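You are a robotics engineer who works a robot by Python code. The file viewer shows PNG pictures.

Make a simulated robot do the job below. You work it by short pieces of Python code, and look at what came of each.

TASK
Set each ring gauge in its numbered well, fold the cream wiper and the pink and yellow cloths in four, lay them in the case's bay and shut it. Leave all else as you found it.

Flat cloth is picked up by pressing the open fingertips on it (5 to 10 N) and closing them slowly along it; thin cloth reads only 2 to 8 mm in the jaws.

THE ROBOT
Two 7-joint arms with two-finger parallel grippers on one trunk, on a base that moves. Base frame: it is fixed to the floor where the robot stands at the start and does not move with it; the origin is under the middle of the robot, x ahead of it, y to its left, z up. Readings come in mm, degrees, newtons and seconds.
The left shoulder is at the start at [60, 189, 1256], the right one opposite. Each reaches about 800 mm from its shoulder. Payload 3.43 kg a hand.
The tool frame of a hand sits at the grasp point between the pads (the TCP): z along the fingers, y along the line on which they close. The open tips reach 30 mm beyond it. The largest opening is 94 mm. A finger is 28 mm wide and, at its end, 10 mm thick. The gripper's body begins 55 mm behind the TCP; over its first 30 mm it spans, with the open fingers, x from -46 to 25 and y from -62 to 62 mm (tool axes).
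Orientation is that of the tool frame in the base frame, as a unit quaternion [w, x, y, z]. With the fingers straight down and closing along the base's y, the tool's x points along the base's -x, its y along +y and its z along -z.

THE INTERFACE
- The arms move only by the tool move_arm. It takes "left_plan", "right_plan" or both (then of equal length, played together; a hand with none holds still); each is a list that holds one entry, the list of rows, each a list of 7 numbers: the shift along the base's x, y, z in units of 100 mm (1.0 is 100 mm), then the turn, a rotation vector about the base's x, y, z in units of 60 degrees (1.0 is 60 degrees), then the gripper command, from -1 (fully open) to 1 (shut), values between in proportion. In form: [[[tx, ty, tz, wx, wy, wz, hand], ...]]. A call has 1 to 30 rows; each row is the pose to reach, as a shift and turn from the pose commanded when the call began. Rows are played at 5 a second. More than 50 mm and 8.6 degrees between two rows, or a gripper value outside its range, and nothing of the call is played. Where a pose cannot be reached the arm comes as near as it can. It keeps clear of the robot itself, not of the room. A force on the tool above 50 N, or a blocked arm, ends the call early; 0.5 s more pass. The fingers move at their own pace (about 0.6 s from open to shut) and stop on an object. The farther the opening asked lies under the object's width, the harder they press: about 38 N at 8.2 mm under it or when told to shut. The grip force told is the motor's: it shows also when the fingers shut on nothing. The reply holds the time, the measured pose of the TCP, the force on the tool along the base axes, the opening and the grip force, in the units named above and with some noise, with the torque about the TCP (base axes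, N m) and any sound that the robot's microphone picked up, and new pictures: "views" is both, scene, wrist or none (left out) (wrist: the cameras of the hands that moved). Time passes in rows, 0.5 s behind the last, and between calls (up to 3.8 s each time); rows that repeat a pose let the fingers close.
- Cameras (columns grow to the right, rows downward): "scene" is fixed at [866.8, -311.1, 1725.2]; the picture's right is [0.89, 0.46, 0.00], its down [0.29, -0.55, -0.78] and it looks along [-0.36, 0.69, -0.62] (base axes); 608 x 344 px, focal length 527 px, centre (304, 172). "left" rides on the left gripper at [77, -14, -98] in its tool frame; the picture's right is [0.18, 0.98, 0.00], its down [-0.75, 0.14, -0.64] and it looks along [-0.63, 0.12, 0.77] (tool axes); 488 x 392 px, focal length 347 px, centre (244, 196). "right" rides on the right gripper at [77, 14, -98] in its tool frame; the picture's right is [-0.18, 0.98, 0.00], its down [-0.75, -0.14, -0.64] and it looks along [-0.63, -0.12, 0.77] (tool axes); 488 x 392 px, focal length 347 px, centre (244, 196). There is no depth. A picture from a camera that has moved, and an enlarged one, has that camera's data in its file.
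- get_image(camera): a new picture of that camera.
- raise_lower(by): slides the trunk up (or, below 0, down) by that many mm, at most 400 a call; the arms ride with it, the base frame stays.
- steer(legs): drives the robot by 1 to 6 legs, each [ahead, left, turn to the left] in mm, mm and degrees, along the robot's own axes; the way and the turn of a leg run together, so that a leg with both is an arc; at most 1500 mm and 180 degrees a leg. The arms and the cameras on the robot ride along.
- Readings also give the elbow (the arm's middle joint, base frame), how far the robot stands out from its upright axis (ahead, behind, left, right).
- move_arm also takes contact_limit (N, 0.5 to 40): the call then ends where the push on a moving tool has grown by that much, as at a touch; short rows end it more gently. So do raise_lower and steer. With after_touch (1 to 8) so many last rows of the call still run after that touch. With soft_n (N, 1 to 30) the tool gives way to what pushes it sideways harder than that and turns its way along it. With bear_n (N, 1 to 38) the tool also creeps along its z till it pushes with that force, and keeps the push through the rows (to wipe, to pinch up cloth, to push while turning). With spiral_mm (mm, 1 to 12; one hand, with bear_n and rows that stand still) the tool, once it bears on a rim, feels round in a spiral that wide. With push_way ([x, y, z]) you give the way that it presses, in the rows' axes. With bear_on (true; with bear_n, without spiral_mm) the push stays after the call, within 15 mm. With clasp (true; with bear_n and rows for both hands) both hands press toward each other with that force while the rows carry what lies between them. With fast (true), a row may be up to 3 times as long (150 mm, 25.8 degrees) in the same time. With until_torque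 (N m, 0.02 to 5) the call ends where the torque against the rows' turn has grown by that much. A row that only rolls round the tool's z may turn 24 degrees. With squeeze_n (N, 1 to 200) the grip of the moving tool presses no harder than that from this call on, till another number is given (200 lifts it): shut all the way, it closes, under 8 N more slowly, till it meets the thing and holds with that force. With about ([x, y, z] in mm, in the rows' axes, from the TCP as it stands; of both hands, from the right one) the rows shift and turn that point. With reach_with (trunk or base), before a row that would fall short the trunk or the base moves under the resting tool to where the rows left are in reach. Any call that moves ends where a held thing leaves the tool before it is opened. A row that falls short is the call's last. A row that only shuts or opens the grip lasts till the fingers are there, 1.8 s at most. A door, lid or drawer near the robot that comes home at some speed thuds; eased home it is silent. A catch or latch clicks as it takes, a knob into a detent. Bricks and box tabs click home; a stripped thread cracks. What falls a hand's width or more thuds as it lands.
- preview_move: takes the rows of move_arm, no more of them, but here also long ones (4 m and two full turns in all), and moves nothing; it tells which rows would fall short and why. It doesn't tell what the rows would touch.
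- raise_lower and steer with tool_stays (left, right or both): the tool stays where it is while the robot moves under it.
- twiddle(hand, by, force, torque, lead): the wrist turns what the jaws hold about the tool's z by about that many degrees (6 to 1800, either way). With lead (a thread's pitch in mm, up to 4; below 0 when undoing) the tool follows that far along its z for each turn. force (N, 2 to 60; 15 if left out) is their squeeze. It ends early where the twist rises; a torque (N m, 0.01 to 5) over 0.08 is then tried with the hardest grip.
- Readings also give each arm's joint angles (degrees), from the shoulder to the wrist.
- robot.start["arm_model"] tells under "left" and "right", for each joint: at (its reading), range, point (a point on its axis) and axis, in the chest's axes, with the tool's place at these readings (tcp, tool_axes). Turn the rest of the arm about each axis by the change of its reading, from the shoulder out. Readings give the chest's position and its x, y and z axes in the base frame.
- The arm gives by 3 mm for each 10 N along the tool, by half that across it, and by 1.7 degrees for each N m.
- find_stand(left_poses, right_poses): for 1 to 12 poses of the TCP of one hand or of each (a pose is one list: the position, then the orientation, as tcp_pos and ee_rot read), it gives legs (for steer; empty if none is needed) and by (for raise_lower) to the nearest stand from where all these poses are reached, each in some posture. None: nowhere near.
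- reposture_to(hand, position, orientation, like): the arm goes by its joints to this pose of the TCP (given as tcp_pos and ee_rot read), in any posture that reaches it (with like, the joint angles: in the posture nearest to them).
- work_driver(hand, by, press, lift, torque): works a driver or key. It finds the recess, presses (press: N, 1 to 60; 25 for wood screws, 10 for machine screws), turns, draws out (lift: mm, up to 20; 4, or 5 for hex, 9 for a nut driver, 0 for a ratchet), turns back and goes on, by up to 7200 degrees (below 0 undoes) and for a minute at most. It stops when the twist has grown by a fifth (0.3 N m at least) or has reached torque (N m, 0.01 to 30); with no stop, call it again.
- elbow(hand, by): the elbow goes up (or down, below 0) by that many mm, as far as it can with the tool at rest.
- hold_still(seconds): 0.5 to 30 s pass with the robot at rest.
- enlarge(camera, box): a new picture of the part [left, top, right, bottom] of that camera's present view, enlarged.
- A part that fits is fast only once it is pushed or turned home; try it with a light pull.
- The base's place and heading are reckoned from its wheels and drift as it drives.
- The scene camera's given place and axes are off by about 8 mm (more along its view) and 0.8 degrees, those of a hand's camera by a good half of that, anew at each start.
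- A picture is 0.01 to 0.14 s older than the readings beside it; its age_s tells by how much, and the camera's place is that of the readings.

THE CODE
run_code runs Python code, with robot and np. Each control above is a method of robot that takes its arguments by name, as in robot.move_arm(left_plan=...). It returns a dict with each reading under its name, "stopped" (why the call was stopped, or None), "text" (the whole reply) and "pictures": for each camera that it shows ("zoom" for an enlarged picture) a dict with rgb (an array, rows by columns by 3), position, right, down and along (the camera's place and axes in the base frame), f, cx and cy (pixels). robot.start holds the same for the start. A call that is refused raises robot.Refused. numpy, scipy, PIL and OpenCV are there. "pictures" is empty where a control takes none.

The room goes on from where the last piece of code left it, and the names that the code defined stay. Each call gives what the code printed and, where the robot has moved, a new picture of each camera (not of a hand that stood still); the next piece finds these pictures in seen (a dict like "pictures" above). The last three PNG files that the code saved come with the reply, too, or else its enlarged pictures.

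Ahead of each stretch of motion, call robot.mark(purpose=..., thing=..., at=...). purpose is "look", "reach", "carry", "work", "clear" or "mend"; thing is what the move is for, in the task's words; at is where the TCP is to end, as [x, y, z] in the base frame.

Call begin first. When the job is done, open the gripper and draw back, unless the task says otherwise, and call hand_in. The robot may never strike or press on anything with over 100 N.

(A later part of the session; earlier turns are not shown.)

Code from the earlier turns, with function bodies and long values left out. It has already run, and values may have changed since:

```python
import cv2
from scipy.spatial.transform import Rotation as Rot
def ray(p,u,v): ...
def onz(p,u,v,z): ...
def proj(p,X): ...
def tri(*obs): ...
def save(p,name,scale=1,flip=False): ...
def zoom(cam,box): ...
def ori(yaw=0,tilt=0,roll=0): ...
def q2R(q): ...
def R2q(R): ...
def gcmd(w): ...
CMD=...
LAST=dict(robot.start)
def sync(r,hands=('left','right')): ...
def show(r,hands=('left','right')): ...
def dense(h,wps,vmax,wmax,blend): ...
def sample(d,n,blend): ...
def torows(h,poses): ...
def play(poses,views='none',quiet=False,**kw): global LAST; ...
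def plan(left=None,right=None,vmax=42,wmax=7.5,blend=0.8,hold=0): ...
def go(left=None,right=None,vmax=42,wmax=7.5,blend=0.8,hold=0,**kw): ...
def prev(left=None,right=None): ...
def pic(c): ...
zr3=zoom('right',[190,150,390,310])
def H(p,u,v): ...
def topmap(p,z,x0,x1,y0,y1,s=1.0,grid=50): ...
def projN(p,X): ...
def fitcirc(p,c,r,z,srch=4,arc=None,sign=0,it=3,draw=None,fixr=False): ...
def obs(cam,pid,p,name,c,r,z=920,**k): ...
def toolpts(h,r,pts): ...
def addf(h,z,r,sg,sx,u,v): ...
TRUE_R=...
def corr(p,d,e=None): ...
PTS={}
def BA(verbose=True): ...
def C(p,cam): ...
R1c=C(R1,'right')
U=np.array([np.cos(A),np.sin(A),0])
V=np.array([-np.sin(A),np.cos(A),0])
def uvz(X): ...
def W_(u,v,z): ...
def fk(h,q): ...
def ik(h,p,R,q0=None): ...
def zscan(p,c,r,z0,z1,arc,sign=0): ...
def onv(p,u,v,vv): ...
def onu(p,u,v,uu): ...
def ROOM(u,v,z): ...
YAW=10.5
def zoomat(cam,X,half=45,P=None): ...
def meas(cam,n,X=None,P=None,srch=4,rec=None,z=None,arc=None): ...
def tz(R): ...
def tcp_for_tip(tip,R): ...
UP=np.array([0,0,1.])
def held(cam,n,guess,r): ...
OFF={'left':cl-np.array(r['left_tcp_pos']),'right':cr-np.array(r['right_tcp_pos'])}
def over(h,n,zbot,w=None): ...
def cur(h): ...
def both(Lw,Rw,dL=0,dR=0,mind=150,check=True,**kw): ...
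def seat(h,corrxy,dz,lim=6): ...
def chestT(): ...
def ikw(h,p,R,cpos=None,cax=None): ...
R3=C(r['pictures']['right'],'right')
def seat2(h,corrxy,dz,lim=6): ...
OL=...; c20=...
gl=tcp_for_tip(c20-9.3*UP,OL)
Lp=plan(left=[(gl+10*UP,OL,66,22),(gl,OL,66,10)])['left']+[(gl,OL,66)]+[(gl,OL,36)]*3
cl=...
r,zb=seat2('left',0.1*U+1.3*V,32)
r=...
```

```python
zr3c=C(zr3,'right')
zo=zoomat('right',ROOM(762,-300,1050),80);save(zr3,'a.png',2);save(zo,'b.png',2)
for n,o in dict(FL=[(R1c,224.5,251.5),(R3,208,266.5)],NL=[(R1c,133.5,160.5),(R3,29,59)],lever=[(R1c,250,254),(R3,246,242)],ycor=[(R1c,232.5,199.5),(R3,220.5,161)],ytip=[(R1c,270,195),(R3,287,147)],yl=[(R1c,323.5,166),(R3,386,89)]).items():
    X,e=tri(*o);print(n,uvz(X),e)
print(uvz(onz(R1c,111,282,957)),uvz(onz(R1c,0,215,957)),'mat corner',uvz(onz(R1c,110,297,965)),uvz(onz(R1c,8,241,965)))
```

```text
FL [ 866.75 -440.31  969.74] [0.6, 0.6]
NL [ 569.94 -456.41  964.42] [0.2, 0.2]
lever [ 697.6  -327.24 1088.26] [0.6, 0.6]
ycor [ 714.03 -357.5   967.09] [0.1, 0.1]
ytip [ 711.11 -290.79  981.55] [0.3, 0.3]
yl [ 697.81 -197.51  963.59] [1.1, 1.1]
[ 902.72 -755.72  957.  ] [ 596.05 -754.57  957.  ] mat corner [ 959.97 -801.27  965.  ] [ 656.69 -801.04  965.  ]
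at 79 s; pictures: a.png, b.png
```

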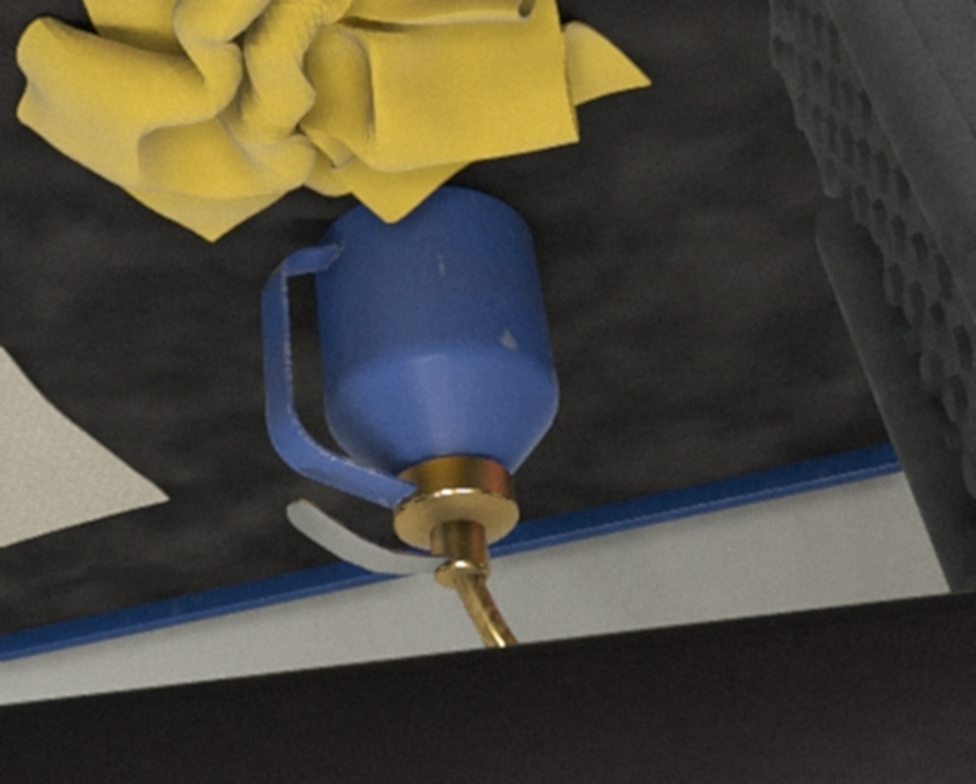

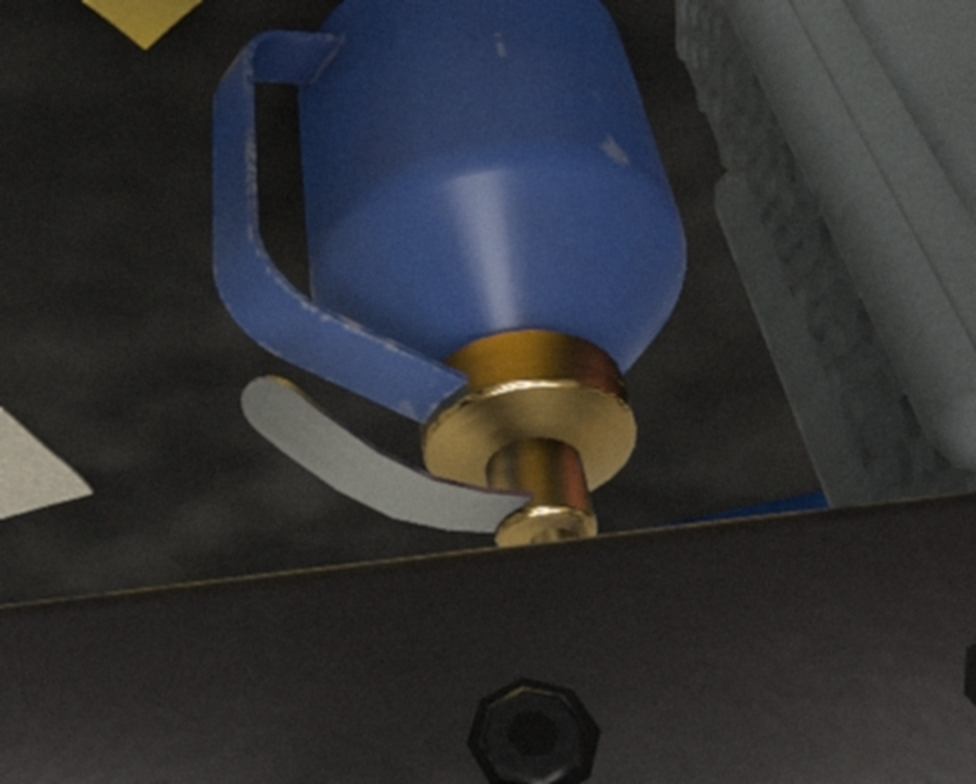

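```python
def oriw(yaw,fwd=0,side=0):
    """yaw about vertical (room), then lean: fwd = fingers point ahead (+U), side = fingers point left (+V)"""
    return Rot.from_rotvec(-V*np.radians(fwd))*Rot.from_rotvec(U*np.radians(side))*ori(YAW+yaw,0)
print(tz(oriw(0,10,0))@U,tz(oriw(0,0,10))@V)
p=CMD['left']['p'].copy()
robot.mark(purpose='clear',thing='ring gauge 20',at=ROOM(585,250,1100).tolist())
r=both([(p+35*UP,None,49.5,22),(ROOM(720,190,1060),oriw(-20,6),60),(ROOM(585,250,1100),oriw(-90,10),70)],[(ROOM(585,-46,1100),oriw(90,10),70)],dR=2,views='wrist')
save(zoom('scene',[330,255,490,344]),'a.png',1.5)
```

```text
0.17364817766693036 0.17364817766693036
gap [503, 503, 497, 480, 463, 447, 432, 417, 402, 387, 372, 358, 344, 331, 317, 302, 296]
t 83.8 stopped: None
  left [529.3, 353.6, 1100.3] [0.057, 0.638, 0.766, 0.063] F [0.0, -0.2, -0.1] w 68.0 g 0.0 J [-9.0, -10.6, 24.5, 124.4, -1.9, 32.0, -80.0] E [288.9, 342.1, 1482.2]
  right [582.4, 61.8, 1100.3] [-0.069, 0.766, -0.637, 0.055] F [-0.1, -0.2, 0.1] w 69.1 g 0.1 J [-9.3, -8.4, 19.7, 128.2, -3.0, 30.5, -77.7] E [356.9, -16.1, 1486.0]
  > left joints allow a turn about the tool's z of: [90.0, -250.0]
  > right joints allow a turn about the tool's z of: [250.0, -90.0]
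at 84 s; pictures: scene, right, left, a.png
```

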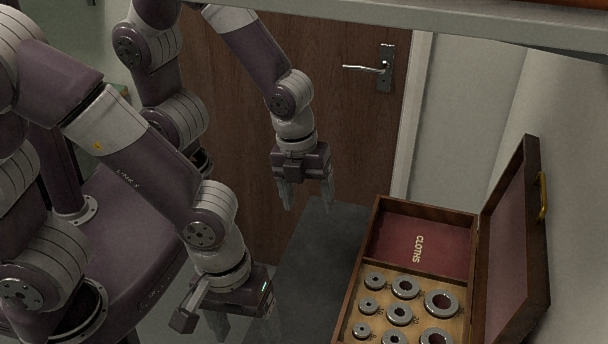

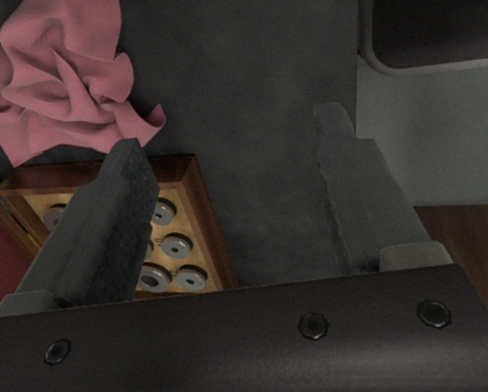

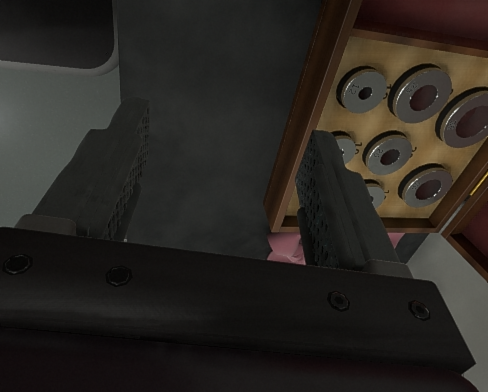

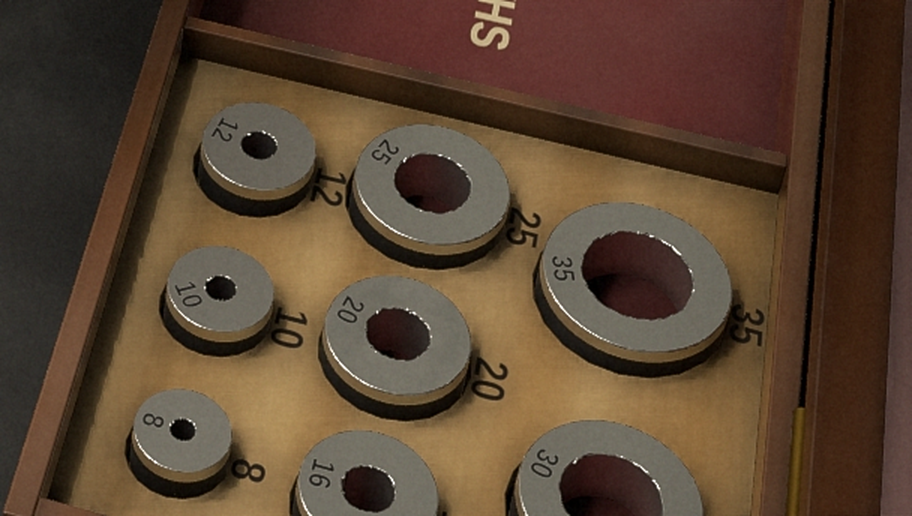

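```python
Rp4=C(r['pictures']['right'],'right');Lp4=C(r['pictures']['left'],'left')
zp4=C(zoom('right',[0,0,220,177]),'right')
for z in(150,250,350): print(z,uvz(onz(Lp4,118,30,z)),uvz(onz(Lp4,60,73,z)),uvz(onz(Rp4,359,20,z)),uvz(onz(Rp4,430,73,z)))
def drive_to(targets,**kw):
    x,y,hd=LAST['robot x, y, heading'];P=np.array([x,y,0.]);legs=[]
    for u,v,*t in targets:
        d=ROOM(u,v,0)-P;dh=(t[0] if t else YAW)-hd
        if abs(dh)<1: dh=0
        a=np.radians(hd+dh/2);legs.append([float(d[0]*np.cos(a)+d[1]*np.sin(a)),float(-d[0]*np.sin(a)+d[1]*np.cos(a)),float(dh)]);P=P+d;hd+=dh
    print(legs);r=robot.steer(legs=legs,**kw);LAST.update(r);sync(r);show(r);x,y,hd=r['robot x, y, heading'];print('base',uvz(np.array([x,y,0])),hd);return r
def trunk(by,**kw):
    r=robot.raise_lower(by=by,**kw);LAST.update(r);sync(r);show(r);print('chest',uvz(np.array(r['chest position'])));return r
print(LAST['robot x, y, heading'])
robot.mark(purpose='reach',thing='cream wiper',at=ROOM(565,-450,1220).tolist())
r=drive_to([(226,60),(226,-598)])
if not r['stopped']: r=trunk(130)
```

```text
150 [447.28   3.92 150.  ] [ 284.17 -136.39  150.  ] [468.22 168.94 150.  ] [273.86 337.36 150.  ]
250 [458.01  35.21 250.  ] [310.45 -91.71 250.  ] [476.   140.89 250.  ] [300.4  293.05 250.  ]
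350 [468.74  66.5  350.  ] [336.73 -47.04 350.  ] [483.77 112.84 350.  ] [326.95 248.74 350.  ]
[226.3, 147.9, 10.8]
[[-23.69424138932731, -44.06004318307879, 0.0], [-3.445264201074096, -657.9909802988069, 0.0]]
t 88.1 stopped: None
  left [636.6, -339.8, 1100.2] [0.058, 0.644, 0.76, 0.062] F [0.1, 0.0, -0.3] w 68.0 g 0.1 J [-9.0, -10.6, 24.5, 124.4, -2.0, 32.0, -79.9] E [396.1, -349.0, 1481.8]
  right [685.4, -633.4, 1100.4] [-0.067, 0.76, -0.644, 0.055] F [-0.3, 0.0, 0.2] w 69.1 g 0.0 J [-9.2, -8.3, 19.7, 128.2, -2.9, 30.5, -77.9] E [459.1, -707.9, 1486.1]
base [ 225.64 -598.34    0.  ] 10.2
t 90.2 stopped: None
  left [637.6, -341.4, 1229.4] [0.057, 0.644, 0.76, 0.062] F [-0.2, 0.1, -0.4] w 68.0 g 0.0 J [-9.1, -10.6, 24.7, 124.2, -2.0, 32.0, -79.9] E [397.0, -349.0, 1610.8]
  right [685.9, -635.2, 1229.3] [-0.068, 0.76, -0.644, 0.055] F [-0.6, -0.1, -0.1] w 69.1 g 0.0 J [-9.1, -8.0, 19.2, 128.6, -2.9, 30.4, -78.0] E [460.0, -708.0, 1615.7]
chest [ 223.4 -596.7 1309.2]
at 90 s; pictures: scene, right, left, 235_zoom.png
```

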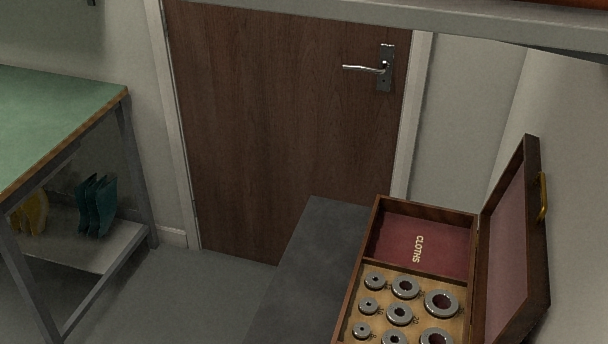

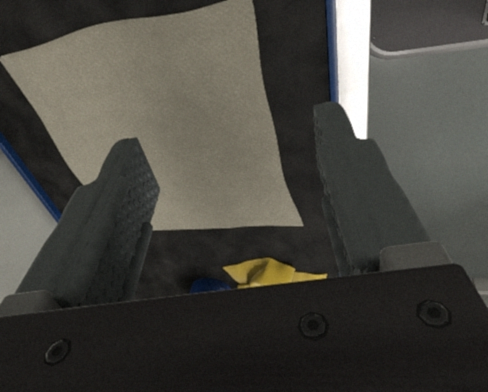

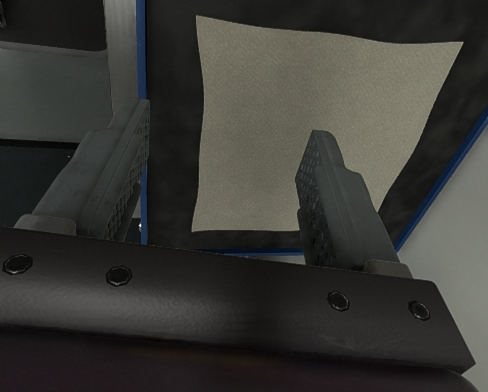

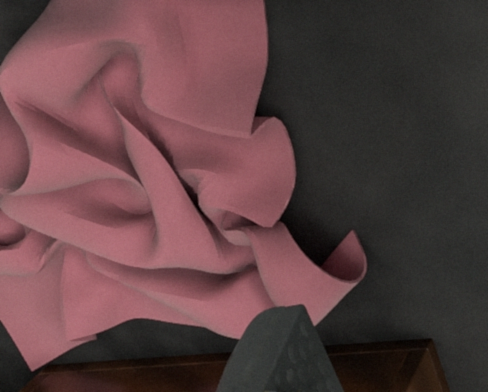

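```python
def roommap(p,z,u0,u1,v0,v1,s=2.0,grid=50,gamma=1.0):
    q=dict(p,position=uvz(p['position']),right=uvz(p['right']),down=uvz(p['down']),along=uvz(p['along']))
    if gamma!=1: q['rgb']=(255*(p['rgb']/255.)**gamma).astype('u1')
    return topmap(q,z,u0,u1,v0,v1,s,grid)
def cp(c): return C(pic(c),c)
def corner(p,u,v,w=5):
    g=cv2.cvtColor(p['rgb'],cv2.COLOR_RGB2GRAY).astype('f4');c=np.array([[[u-.5,v-.5]]],'f4')
    cv2.cornerSubPix(g,c,(w,w),(-1,-1),(3,40,0.01));return c[0,0]+.5
Lw5=cp('left');Rw5=cp('right')
a=corner(Lw5,196,15);b=corner(Rw5,304,226);c=corner(Lw5,191,231);d=corner(Lw5,463,42);e=corner(Rw5,1,57)
print(a,b,c,d,e)
X,er=tri((Lw5,*a),(Rw5,*b));print('NL',uvz(X),er)
for z in (960,965):
    print(z,'NL',uvz(onz(Lw5,*a,z)),uvz(onz(Rw5,*b,z)),'NR',uvz(onz(Lw5,*c,z)),'FL',uvz(onz(Lw5,*d,z)),'FR',uvz(onz(Rw5,0,57,z)))
save(np.hstack([roommap(Lw5,963,500,980,-830,-380,1.5),roommap(Rw5,963,500,980,-830,-380,1.5)]),'a.png')
```

```text
[195.9   15.17] [303.86 226.14] [191.62 232.09] [464.07  41.96] [ 1. 57.]
NL [ 571.11 -461.61  963.9 ] [0.5, 0.5]
960 NL [ 571.98 -462.62  960.  ] [ 571.11 -457.61  960.  ] NR [ 590.36 -769.45  960.  ] FL [ 878.58 -450.91  960.  ] FR [ 892.72 -750.2   960.  ]
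965 NL [ 571.56 -461.37  965.  ] [ 570.42 -462.78  965.  ] NR [ 589.69 -764.03  965.  ] FL [ 873.99 -449.82  965.  ] FR [ 887.5  -751.25  965.  ]
at 90 s; pictures: a.png
```

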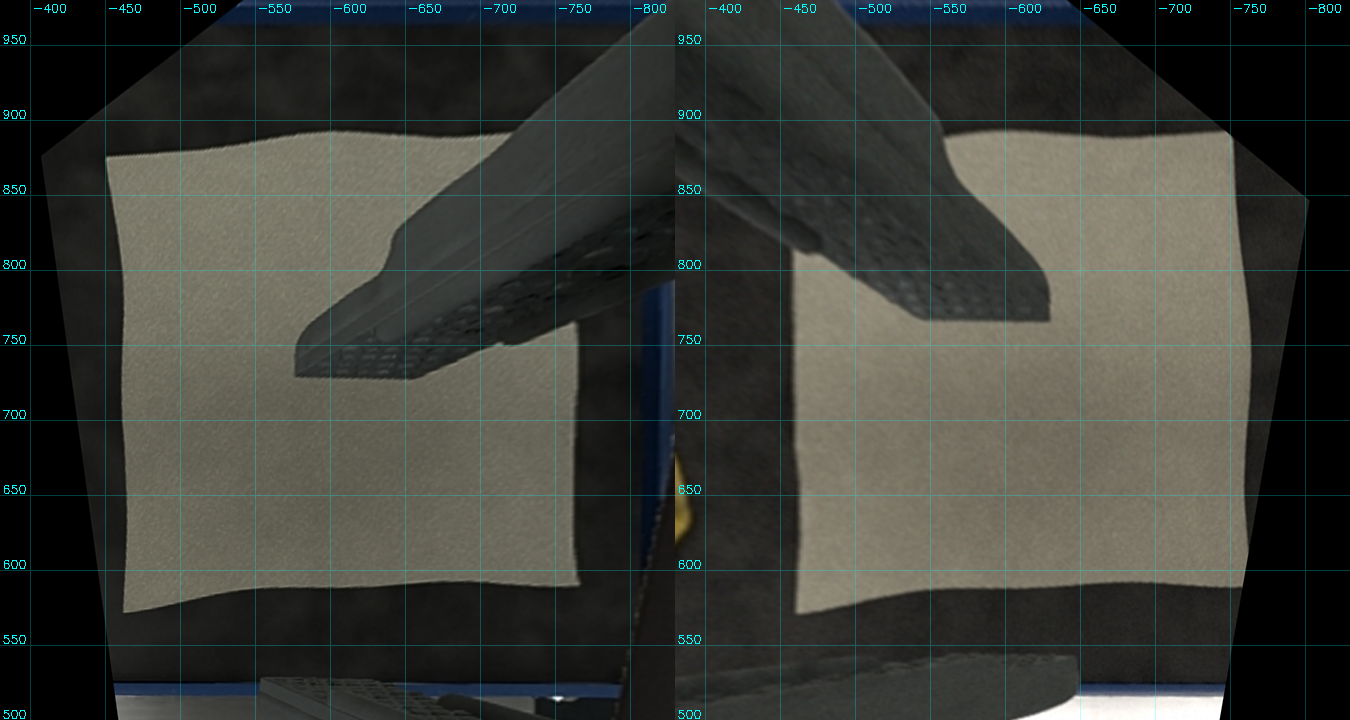

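```python
OLc=oriw(-90+2.8);ORc=oriw(90+2.8)
pl_=ROOM(730,-488,994);pr_=ROOM(742,-738,994)
robot.mark(purpose='reach',thing='cream wiper',at=pl_.tolist())
r=both([(pl_+70*UP-15*U,OLc,52),(pl_+5*UP,OLc,52,28)],[(pr_+70*UP-15*U,ORc,52),(pr_+5*UP,ORc,52,28)],views='wrist')
```

```text
gap [295, 287, 279, 271, 263, 255, 251, 250, 250, 250]
t 92.7 stopped: None
  left [806.0, -346.8, 999.6] [0.002, 0.621, 0.784, 0.0] F [0.0, -0.1, 0.1] w 51.0 g 0.2 J [-9.7, 50.7, 22.5, 77.3, 0.2, 29.2, -77.3] E [638.0, -348.0, 1424.1]
  right [863.9, -589.6, 999.5] [0.0, 0.785, -0.619, 0.0] F [0.0, 0.1, 0.2] w 51.0 g 0.2 J [-6.6, 53.6, 19.2, 75.6, 0.0, 31.4, -87.0] E [697.0, -639.1, 1419.1]
  > left joints allow a turn about the tool's z of: [90.0, -250.0]
  > right joints allow a turn about the tool's z of: [260.0, -80.0]
at 93 s; pictures: scene, right, left
```

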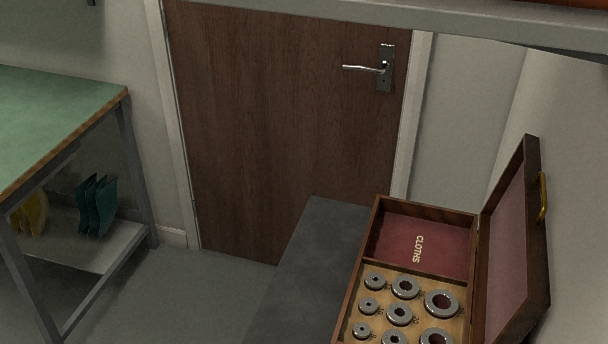

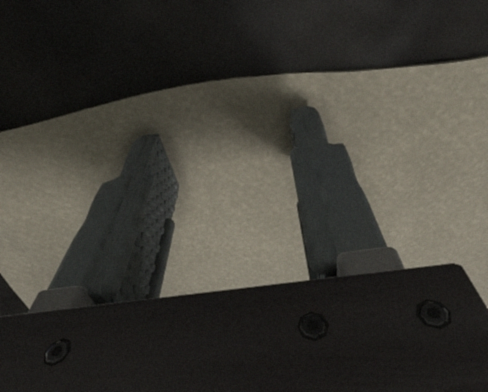

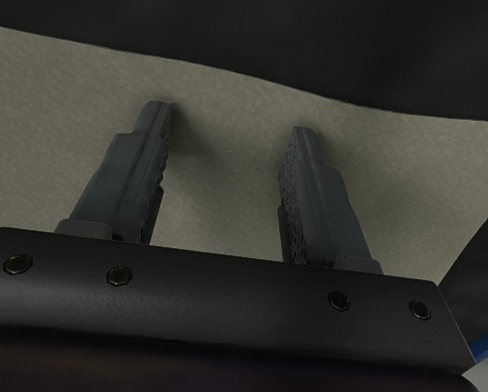

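```python
def pinch(hands,n=10,f=7,pre=3,**kw):
    ps={}
    for h in hands:
        p,R,w=cur(h);ps[h]=[(p,R,w)]*pre+[(p,R,w*(1-(i+1)/n)) for i in range(n)]+[(p,R,0)]
    R_={h:CMD[h]['R'] for h in hands};P_={h:CMD[h]['p'].copy() for h in hands}
    r=play(ps,bear_n=f,views='wrist',**kw)
    return r
robot.mark(purpose='work',thing='cream wiper',at=pl_.tolist())
r=pinch(['left','right'])
print(r['left_wrist_torque'],r['right_wrist_torque'])
```

```text
t 101.9 stopped: None
  left [807.0, -346.4, 993.6] [0.004, 0.619, 0.785, 0.002] F [0.8, -0.9, 6.6] w 2.4 g 38.1 J [-9.6, 51.8, 22.5, 76.3, 0.3, 28.9, -77.2] E [641.1, -347.8, 1418.0]
  right [864.7, -589.8, 995.0] [-0.001, 0.784, -0.621, 0.001] F [-0.1, 1.7, 6.4] w 3.3 g 37.8 J [-6.5, 54.6, 19.2, 74.7, -0.1, 31.3, -86.6] E [699.0, -639.1, 1414.1]
  > left joints allow a turn about the tool's z of: [90.0, -250.0]
  > right joints allow a turn about the tool's z of: [260.0, -80.0]
[0.01, -0.01, 0.0] [0.02, -0.03, 0.0]
at 102 s; pictures: scene, right, left
```

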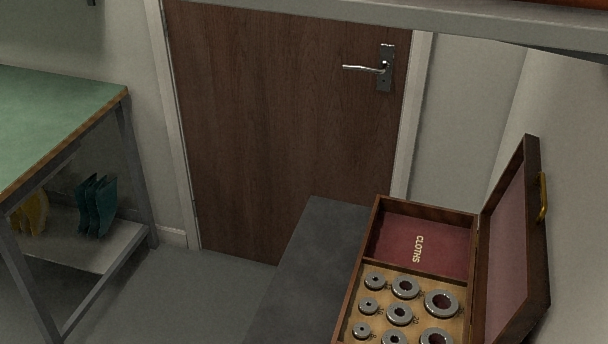

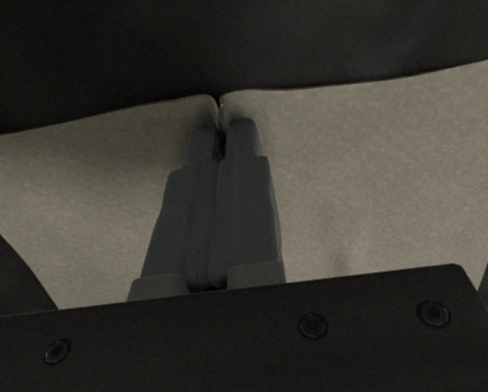

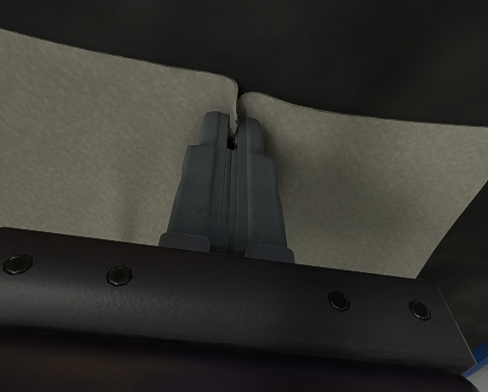

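```python
pl_=CMD['left']['p'].copy();pr_=CMD['right']['p'].copy()
robot.mark(purpose='work',thing='cream wiper',at=(pl_+145*UP).tolist())
r=both([(pl_+145*UP+1*V,OLc,0,22)],[(pr_+144*UP-1*V,ORc,0,22)],views='wrist')
```

```text
gap [250, 250, 250, 251, 251, 251, 251, 252, 252]
t 104.3 stopped: None
  left [807.0, -345.8, 1135.2] [-0.002, 0.622, 0.783, -0.002] F [0.5, -1.5, -0.1] w 2.4 g 38.4 J [-9.5, 34.7, 17.5, 83.5, 0.1, 44.4, -77.5] E [591.1, -348.1, 1511.1]
  right [864.8, -590.6, 1135.4] [0.001, 0.784, -0.621, -0.001] F [-0.6, 2.0, 0.0] w 3.3 g 37.9 J [-6.4, 37.5, 14.8, 81.9, 0.0, 45.7, -86.8] E [653.0, -653.0, 1505.9]
  > left joints allow a turn about the tool's z of: [90.0, -250.0]
  > right joints allow a turn about the tool's z of: [260.0, -80.0]
at 104 s; pictures: scene, right, left
```

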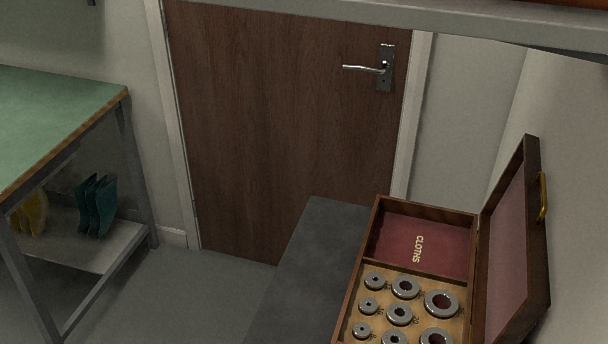

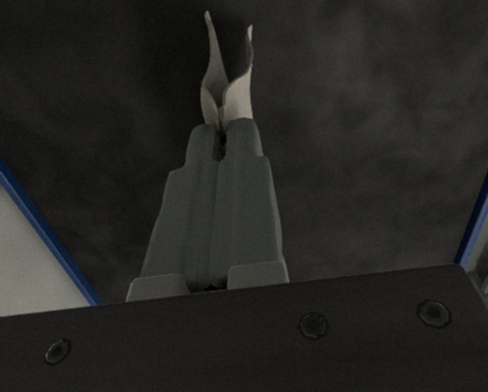

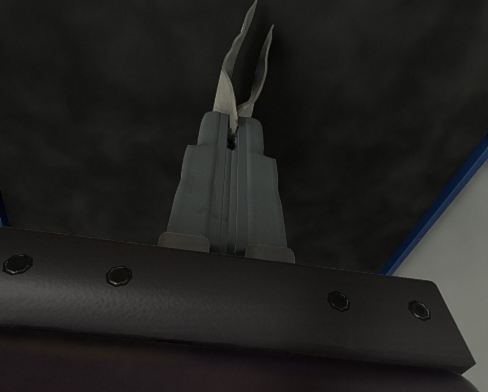

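```python
MAT=963.
def tipof(h): return CMD[h]['p']+30*tz(CMD[h]['R'])
def laypath(h,path,dirv,z0,R_start,axis):
    t0=tipof(h);out=[]
    for d,hh,ang,*v in path:
        R=Rot.from_rotvec(axis*np.radians(ang))*R_start;t=t0+dirv*d;t[2]=z0+hh
        out.append((tcp_for_tip(t,R),R,None,*(v or [22])))
    return out
a28=np.radians(2.8);Dn=-(U*np.cos(a28)+V*np.sin(a28));Ax=-(V*np.cos(a28)-U*np.sin(a28))
path=[(12,129,2),(42,108,7),(95,58,16),(138,16,24),(152,8,25,14)]
robot.mark(purpose='work',thing='cream wiper',at=ROOM(568,-488,998).tolist())
r=both(laypath('left',path,Dn,MAT,OLc,Ax),laypath('right',path,Dn,MAT+1,ORc,Ax),views='wrist')
```

```text
gap [252, 252, 252, 252, 252, 252, 252, 252, 252, 252, 252, 252]
Traceback (most recent call last):
  File "code48", line 13, in <module>
    r=both(laypath('left',path,Dn,MAT,OLc,Ax),laypath('right',path,Dn,MAT+1,ORc,Ax),views='wrist')
  File "code29", line 10, in both
    if 'every row is in reach' not in t: raise Exception(t)
                                         ^^^^^^^^^^^^^^^^^^
Exception: right hand would fall short: row 9 (row 9: joint 3 at its end (1 is at the shoulder); short by 4.0 mm and 1.0 degrees; another posture of the arm reaches the last pose; with reach_with the robot looks for a place from which the rows are in reach)
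at 104 s; pictures: scene
```

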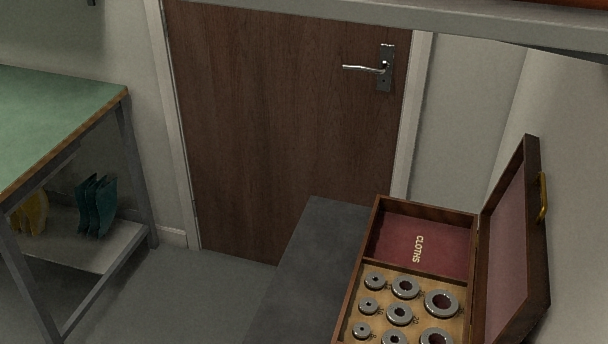

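```python
path=[(12,129,1),(42,108,2),(95,58,4),(138,15,5),(150,5,5,14)]
r=both(laypath('left',path,Dn,MAT,OLc,Ax),laypath('right',path,Dn,MAT+1,ORc,Ax),views='wrist')
```

```text
gap [252, 252, 252, 252, 252, 252, 252, 252, 252, 252, 252, 252]
t 108.8 stopped: None
  left [658.5, -381.4, 995.1] [0.024, 0.621, 0.783, 0.03] F [1.0, -2.0, 2.0] w 2.4 g 38.1 J [-17.0, 20.7, 55.5, 96.0, -22.9, 4.0, -47.1] E [570.0, -376.0, 1464.2]
  right [715.4, -625.6, 995.4] [-0.035, 0.786, -0.617, 0.025] F [-0.1, 2.2, 1.6] w 3.3 g 38.2 J [-8.2, 24.4, 49.7, 99.6, -8.9, 1.4, -76.6] E [635.1, -650.9, 1466.0]
  > left joints allow a turn about the tool's z of: [260.0, -240.0]
  > right joints allow a turn about the tool's z of: [250.0, -250.0]
at 109 s; pictures: scene, right, left
```

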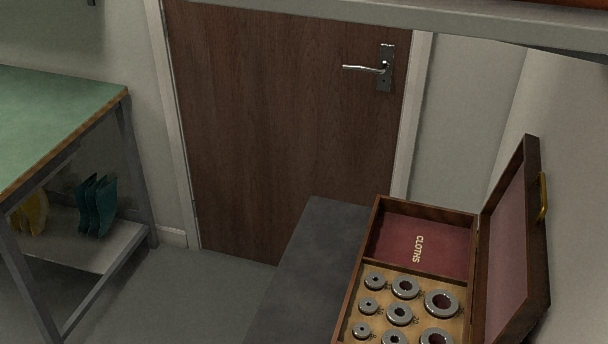

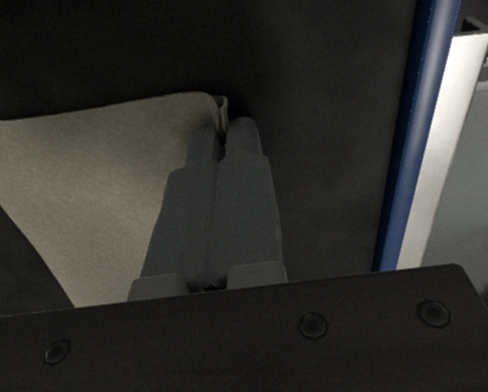

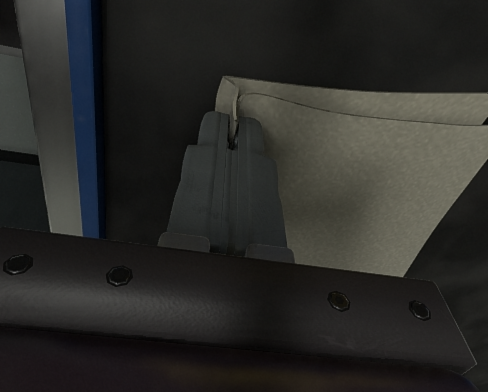

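```python
sync(r)
pl_=CMD['left']['p'].copy();pr_=CMD['right']['p'].copy();Rl_=CMD['left']['R'];Rr_=CMD['right']['R']
robot.mark(purpose='clear',thing='cream wiper',at=(pl_+40*UP).tolist())
r=play({'left':[(pl_+3*UP,Rl_,10),(pl_+4*UP,Rl_,26),(pl_+8*UP+4*Dn,Rl_,30),(pl_+20*UP+12*Dn,Rl_,30),(pl_+40*UP+16*Dn,Rl_,30)],
        'right':[(pr_+3*UP,Rr_,10),(pr_+4*UP,Rr_,26),(pr_+8*UP+4*Dn,Rr_,30),(pr_+20*UP+12*Dn,Rr_,30),(pr_+40*UP+16*Dn,Rr_,30)]},views='wrist')
```

```text
t 110.2 stopped: None
  left [641.4, -384.4, 1034.9] [0.025, 0.621, 0.783, 0.033] F [0.4, -0.3, 0.0] w 29.5 g 0.1 J [-18.2, 13.1, 51.8, 105.7, -20.7, 5.3, -48.1] E [546.0, -377.1, 1501.0]
  right [699.5, -630.1, 1035.7] [-0.034, 0.784, -0.619, 0.025] F [0.0, 0.0, 0.2] w 30.4 g 0.1 J [-8.3, 18.9, 43.1, 110.7, -5.6, 2.4, -79.6] E [617.1, -656.0, 1504.9]
  > left joints allow a turn about the tool's z of: [260.0, -230.0]
  > right joints allow a turn about the tool's z of: [250.0, -250.0]
at 110 s; pictures: scene, right, left
```

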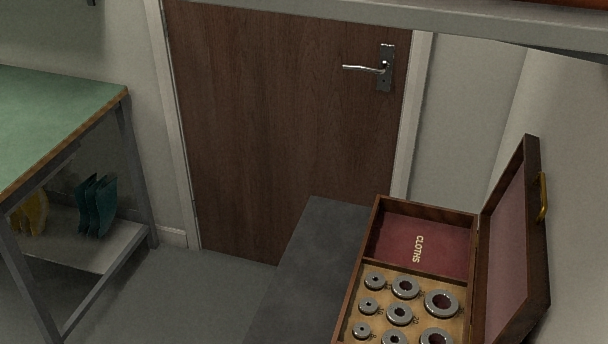

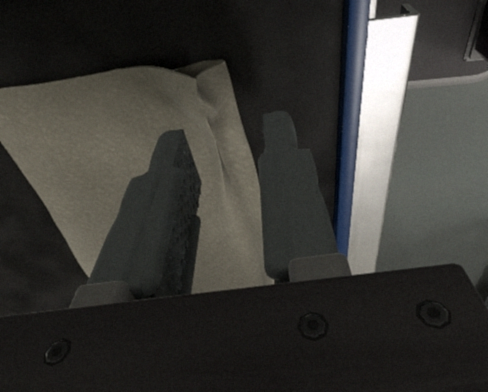

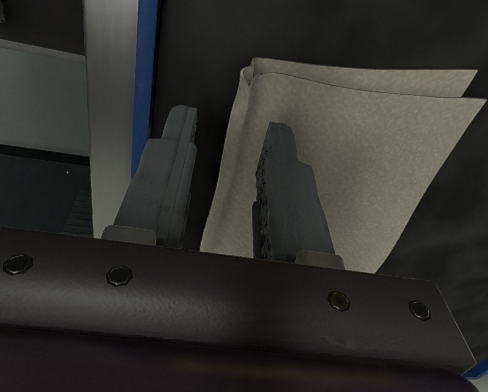

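```python
robot.mark(purpose='reach',thing='cream wiper',at=ROOM(635,-610,994).tolist())
r=both([(ROOM(570,-520,1110),oriw(-55,2),50),(ROOM(580,-600,1140),oriw(0,0),70)],[(ROOM(610,-790,1110),oriw(90,0),60),(ROOM(630,-830,1140),oriw(90,0),80)],views='wrist')
Lw6=C(r['pictures']['left'],'left');Rw6=C(r['pictures']['right'],'right')
save(np.vstack([roommap(Lw6,967,520,780,-830,-400,2),roommap(Rw6,967,520,780,-830,-400,2)]),'a.png')
```

```text
gap [254, 264, 276, 291, 308, 309, 299, 289, 278, 268, 258, 248, 238, 235]
t 113.5 stopped: None
  left [678.7, -484.1, 1139.1] [-0.003, -0.092, 0.996, 0.002] F [0.1, -0.1, 0.2] w 69.5 g 0.2 J [-32.6, 12.6, 33.2, 100.5, -0.2, 33.9, 33.1] E [513.0, -416.0, 1550.9]
  right [771.3, -702.0, 1140.2] [0.003, 0.768, -0.641, 0.002] F [-0.1, 0.2, 0.1] w 80.3 g 0.0 J [6.5, 16.1, 26.6, 105.1, -0.8, 32.2, -96.1] E [596.0, -711.0, 1557.0]
  > left joints allow a turn about the tool's z of: [200.0, -140.0]
  > right joints allow a turn about the tool's z of: [270.0, -70.0]
at 113 s; pictures: scene, right, left, a.png
```

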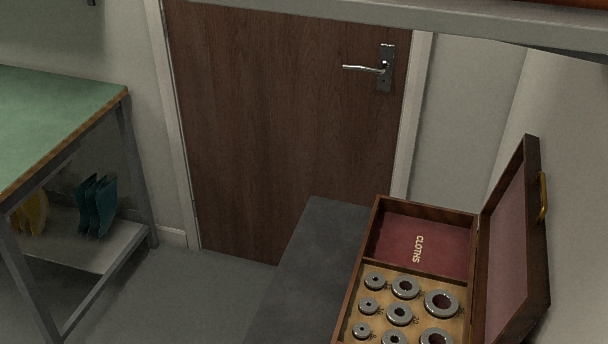

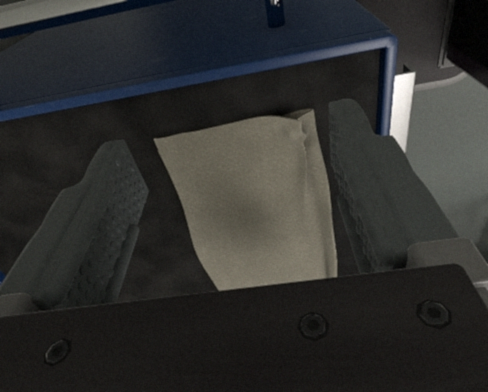

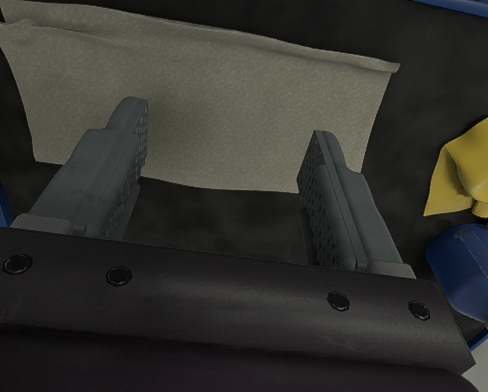

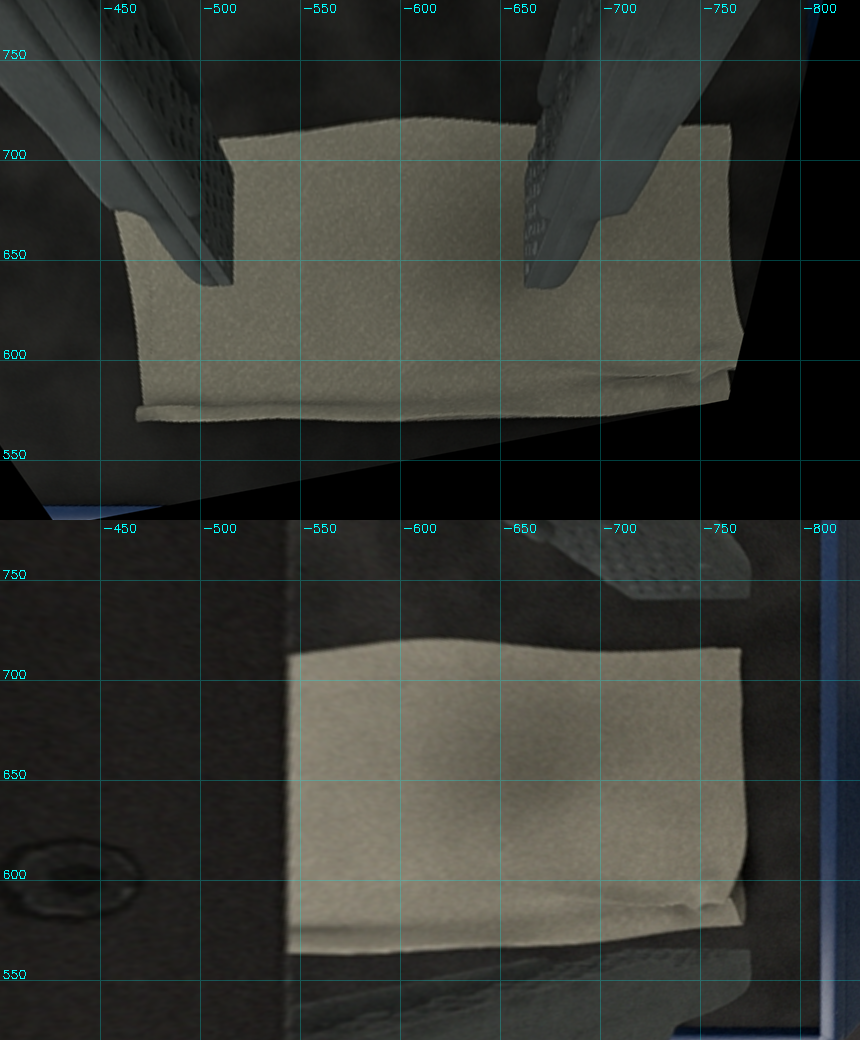

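```python
def resync(r,hands):
    for h in hands:
        if np.linalg.norm(np.array(r[h+'_tcp_pos'])-CMD[h]['p'])>1.5: CMD[h]['p']=np.array(r[h+'_tcp_pos'],float)
O2=oriw(2.8);pc=ROOM(641,-612,995)
r=go([(pc+60*UP-8*U,O2,54),(pc+6*UP,O2,54,28)])
robot.mark(purpose='work',thing='cream wiper',at=pc.tolist())
r=pinch(['left'],pre=1)
save(r['pictures']['left'],'a.png',1.5)
pc=CMD['left']['p'].copy()
if r['left_gripper_width']>3.5:
    r=go([(pc+153*UP,O2,0,22)],views='both');resync(r,['left'])
```

```text
t 115.1 stopped: None
  left [741.1, -484.5, 1000.2] [-0.002, -0.114, 0.993, 0.001] F [0.1, -0.1, 0.3] w 55.2 g 0.1 J [-29.3, 40.3, 35.2, 79.9, -0.2, 24.8, 32.5] E [604.2, -437.0, 1438.0]
  > left joints allow a turn about the tool's z of: [200.0, -140.0]
t 122.4 stopped: None
  left [741.3, -485.3, 994.7] [-0.002, -0.114, 0.993, 0.002] F [0.1, 0.5, 7.3] w 6.6 g 9.0 J [-29.3, 41.4, 35.1, 79.1, -0.4, 24.5, 32.8] E [606.0, -438.2, 1433.0]
  > left joints allow a turn about the tool's z of: [200.0, -140.0]
t 124.6 stopped: None
  left [740.8, -484.7, 1146.0] [-0.001, -0.118, 0.993, 0.002] F [0.1, 0.0, -0.2] w 3.3 g 38.0 J [-29.3, 22.0, 28.5, 88.3, -0.2, 41.4, 33.1] E [545.9, -417.1, 1532.1]
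  > left joints allow a turn about the tool's z of: [200.0, -140.0]
at 125 s; pictures: scene, left, a.png
```

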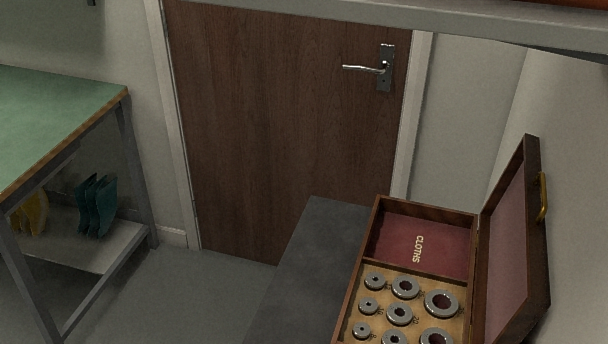

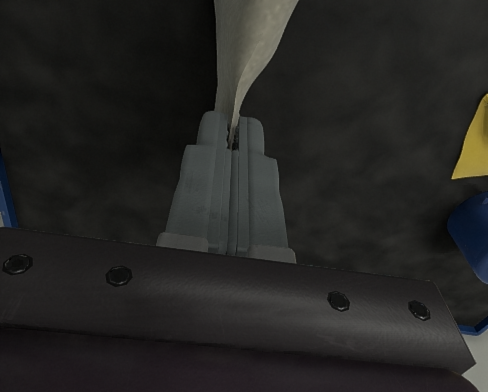

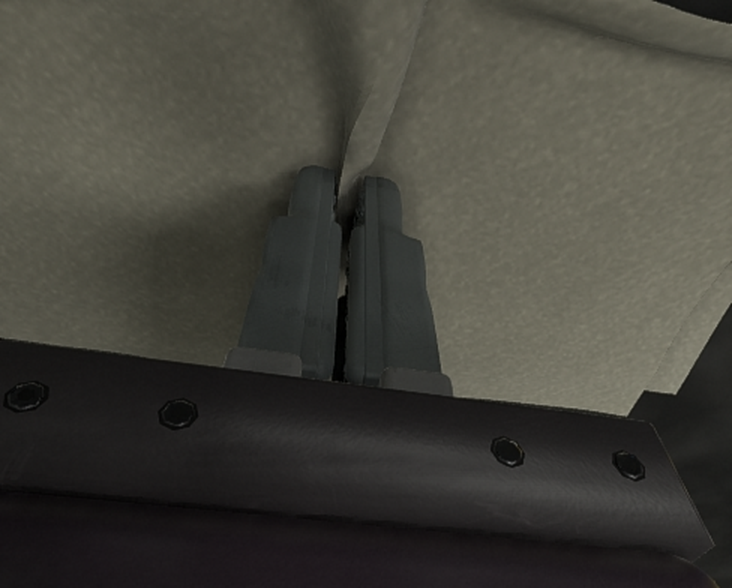

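```python
P=cp('right');save(P,'a.png',2,True);Rw7=P
```

```text
at 126 s; pictures: a.png
```

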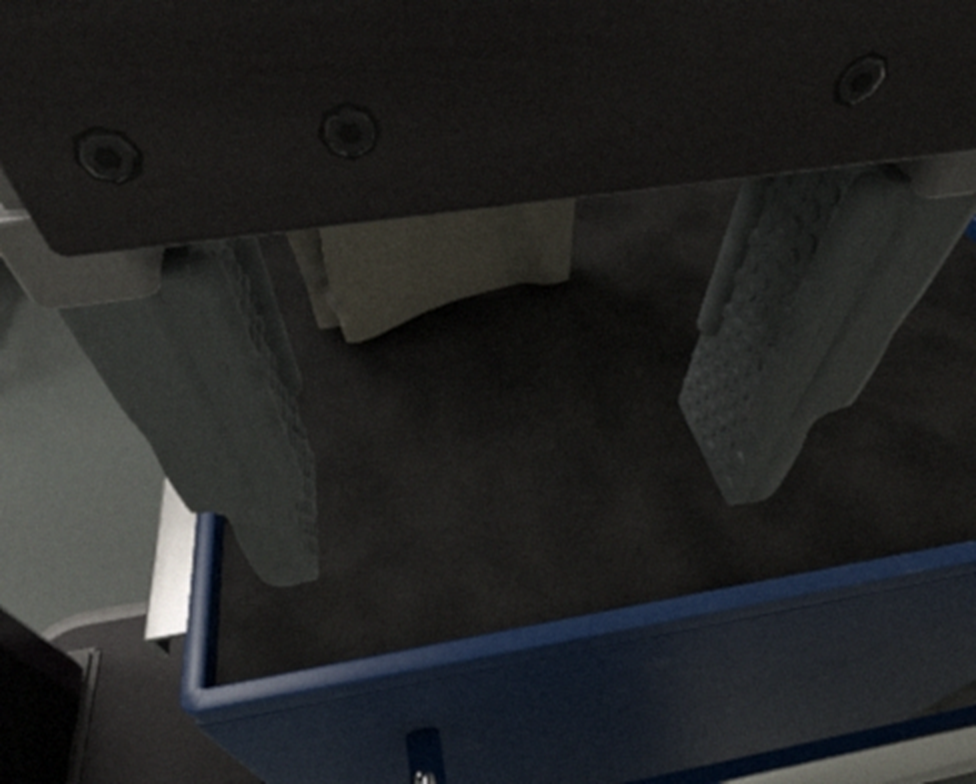

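```python
robot.mark(purpose='carry',thing='cream wiper',at=ROOM(802,450,1090).tolist())
r=both([(ROOM(600,-570,1175),oriw(0),0,30),(ROOM(510,-470,1182),oriw(0),0,30)],[(ROOM(520,-790,1160),oriw(90,5),70)],views='none')
r=drive_to([(226,50),(247,130)])
```

```text
gap [220, 227, 235, 246, 260, 277, 295, 313, 320]
t 128.5 stopped: None
  left [587.0, -369.2, 1182.3] [-0.003, -0.093, 0.996, 0.0] F [0.3, 0.2, -0.2] w 3.3 g 38.4 J [-14.7, -11.5, 35.2, 125.0, 0.2, 31.6, 15.2] E [417.1, -354.9, 1601.0]
  right [655.6, -682.8, 1160.5] [-0.032, 0.766, -0.641, 0.029] F [-0.2, 0.0, -0.2] w 70.2 g 0.1 J [0.5, -6.7, 32.4, 130.8, -0.4, 18.5, -90.1] E [500.0, -707.9, 1598.7]
  > left joints allow a turn about the tool's z of: [180.0, -150.0]
  > right joints allow a turn about the tool's z of: [260.0, -80.0]
[[-3.0521613918306087, 648.2334001299945, 0.0], [20.580835030682383, 80.10885862025395, 0.0]]
t 133.4 stopped: None
  left [491.1, 339.8, 1182.2] [-0.003, -0.084, 0.996, -0.001] F [0.5, -0.1, -0.7] w 3.3 g 37.9 J [-14.6, -11.4, 35.2, 124.9, 0.2, 31.6, 15.1] E [322.1, 356.0, 1601.1]
  right [553.9, 25.3, 1160.5] [-0.031, 0.76, -0.649, 0.03] F [-0.3, -0.5, -0.2] w 70.2 g 0.0 J [0.4, -6.7, 32.4, 130.8, -0.6, 18.5, -90.0] E [397.1, 1.9, 1599.0]
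base [254.83 121.09   0.  ] 9.3
at 133 s; pictures: scene, right, left
```

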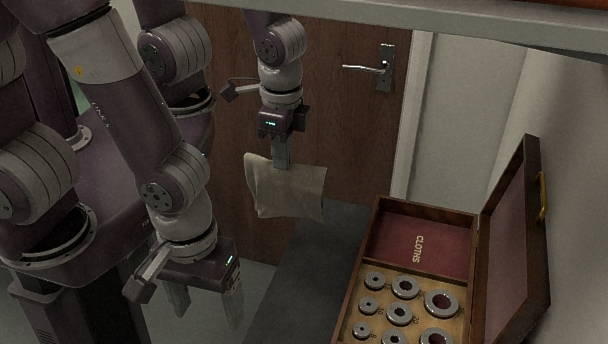

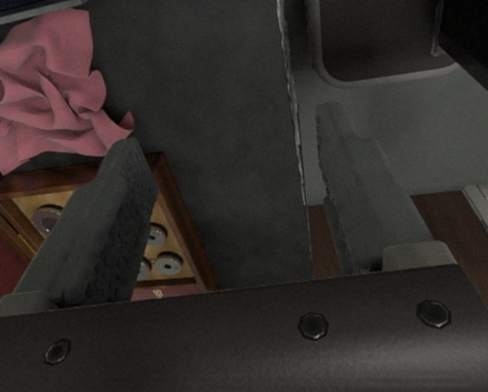

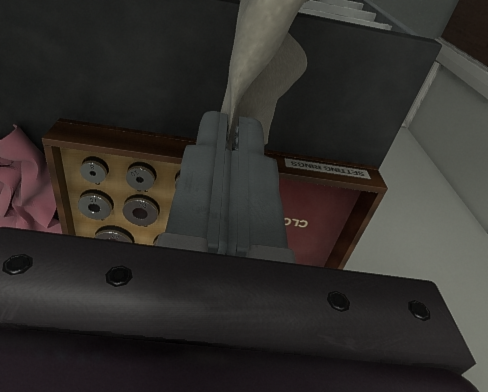

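```python
Lb=cp('left');Rb=cp('right')
z=zoom('scene',[220,130,350,235]);save(z,'a.png',1.6)
def ringtop(n): 
    X=PTS['w'+n].copy();X[2]=943.3;return X
TRUE_R.update({'t'+n[1:]:v for n,v in TRUE_R.items() if n[0]=='r'})
for n in ('8','10','16','20'):
    meas('left','t'+n,X=ringtop(n),srch=9,P=Lb)
save(roommap(Lb,945,650,930,30,520,2),'b.png')
print(uvz(onz(Lb,386,187,945)),uvz(onz(Lb,42,138,945)),uvz(onz(Lb,441,45,900)))
```

```text
left t8 room [732.92 118.99 943.3 ] d [0.91 5.86] r 16.41 z_by_r 972.6 q 0.31
left t10 room [732.25 171.51 943.3 ] d [0.29 1.62] r 16.11 z_by_r 924.5 q 0.21
left t16 room [797.73 114.02 943.3 ] d [7.13 4.16] r 20.69 z_by_r 938.2 q 0.21
left t20 room [799.06 171.06 943.3 ] d [8.48 1.62] r 22.39 z_by_r 933.9 q 0.27
[698.28 458.16 945.  ] [699.06  49.8  945.  ] [539.21 462.27 900.  ]
at 138 s; pictures: a.png, b.png
```

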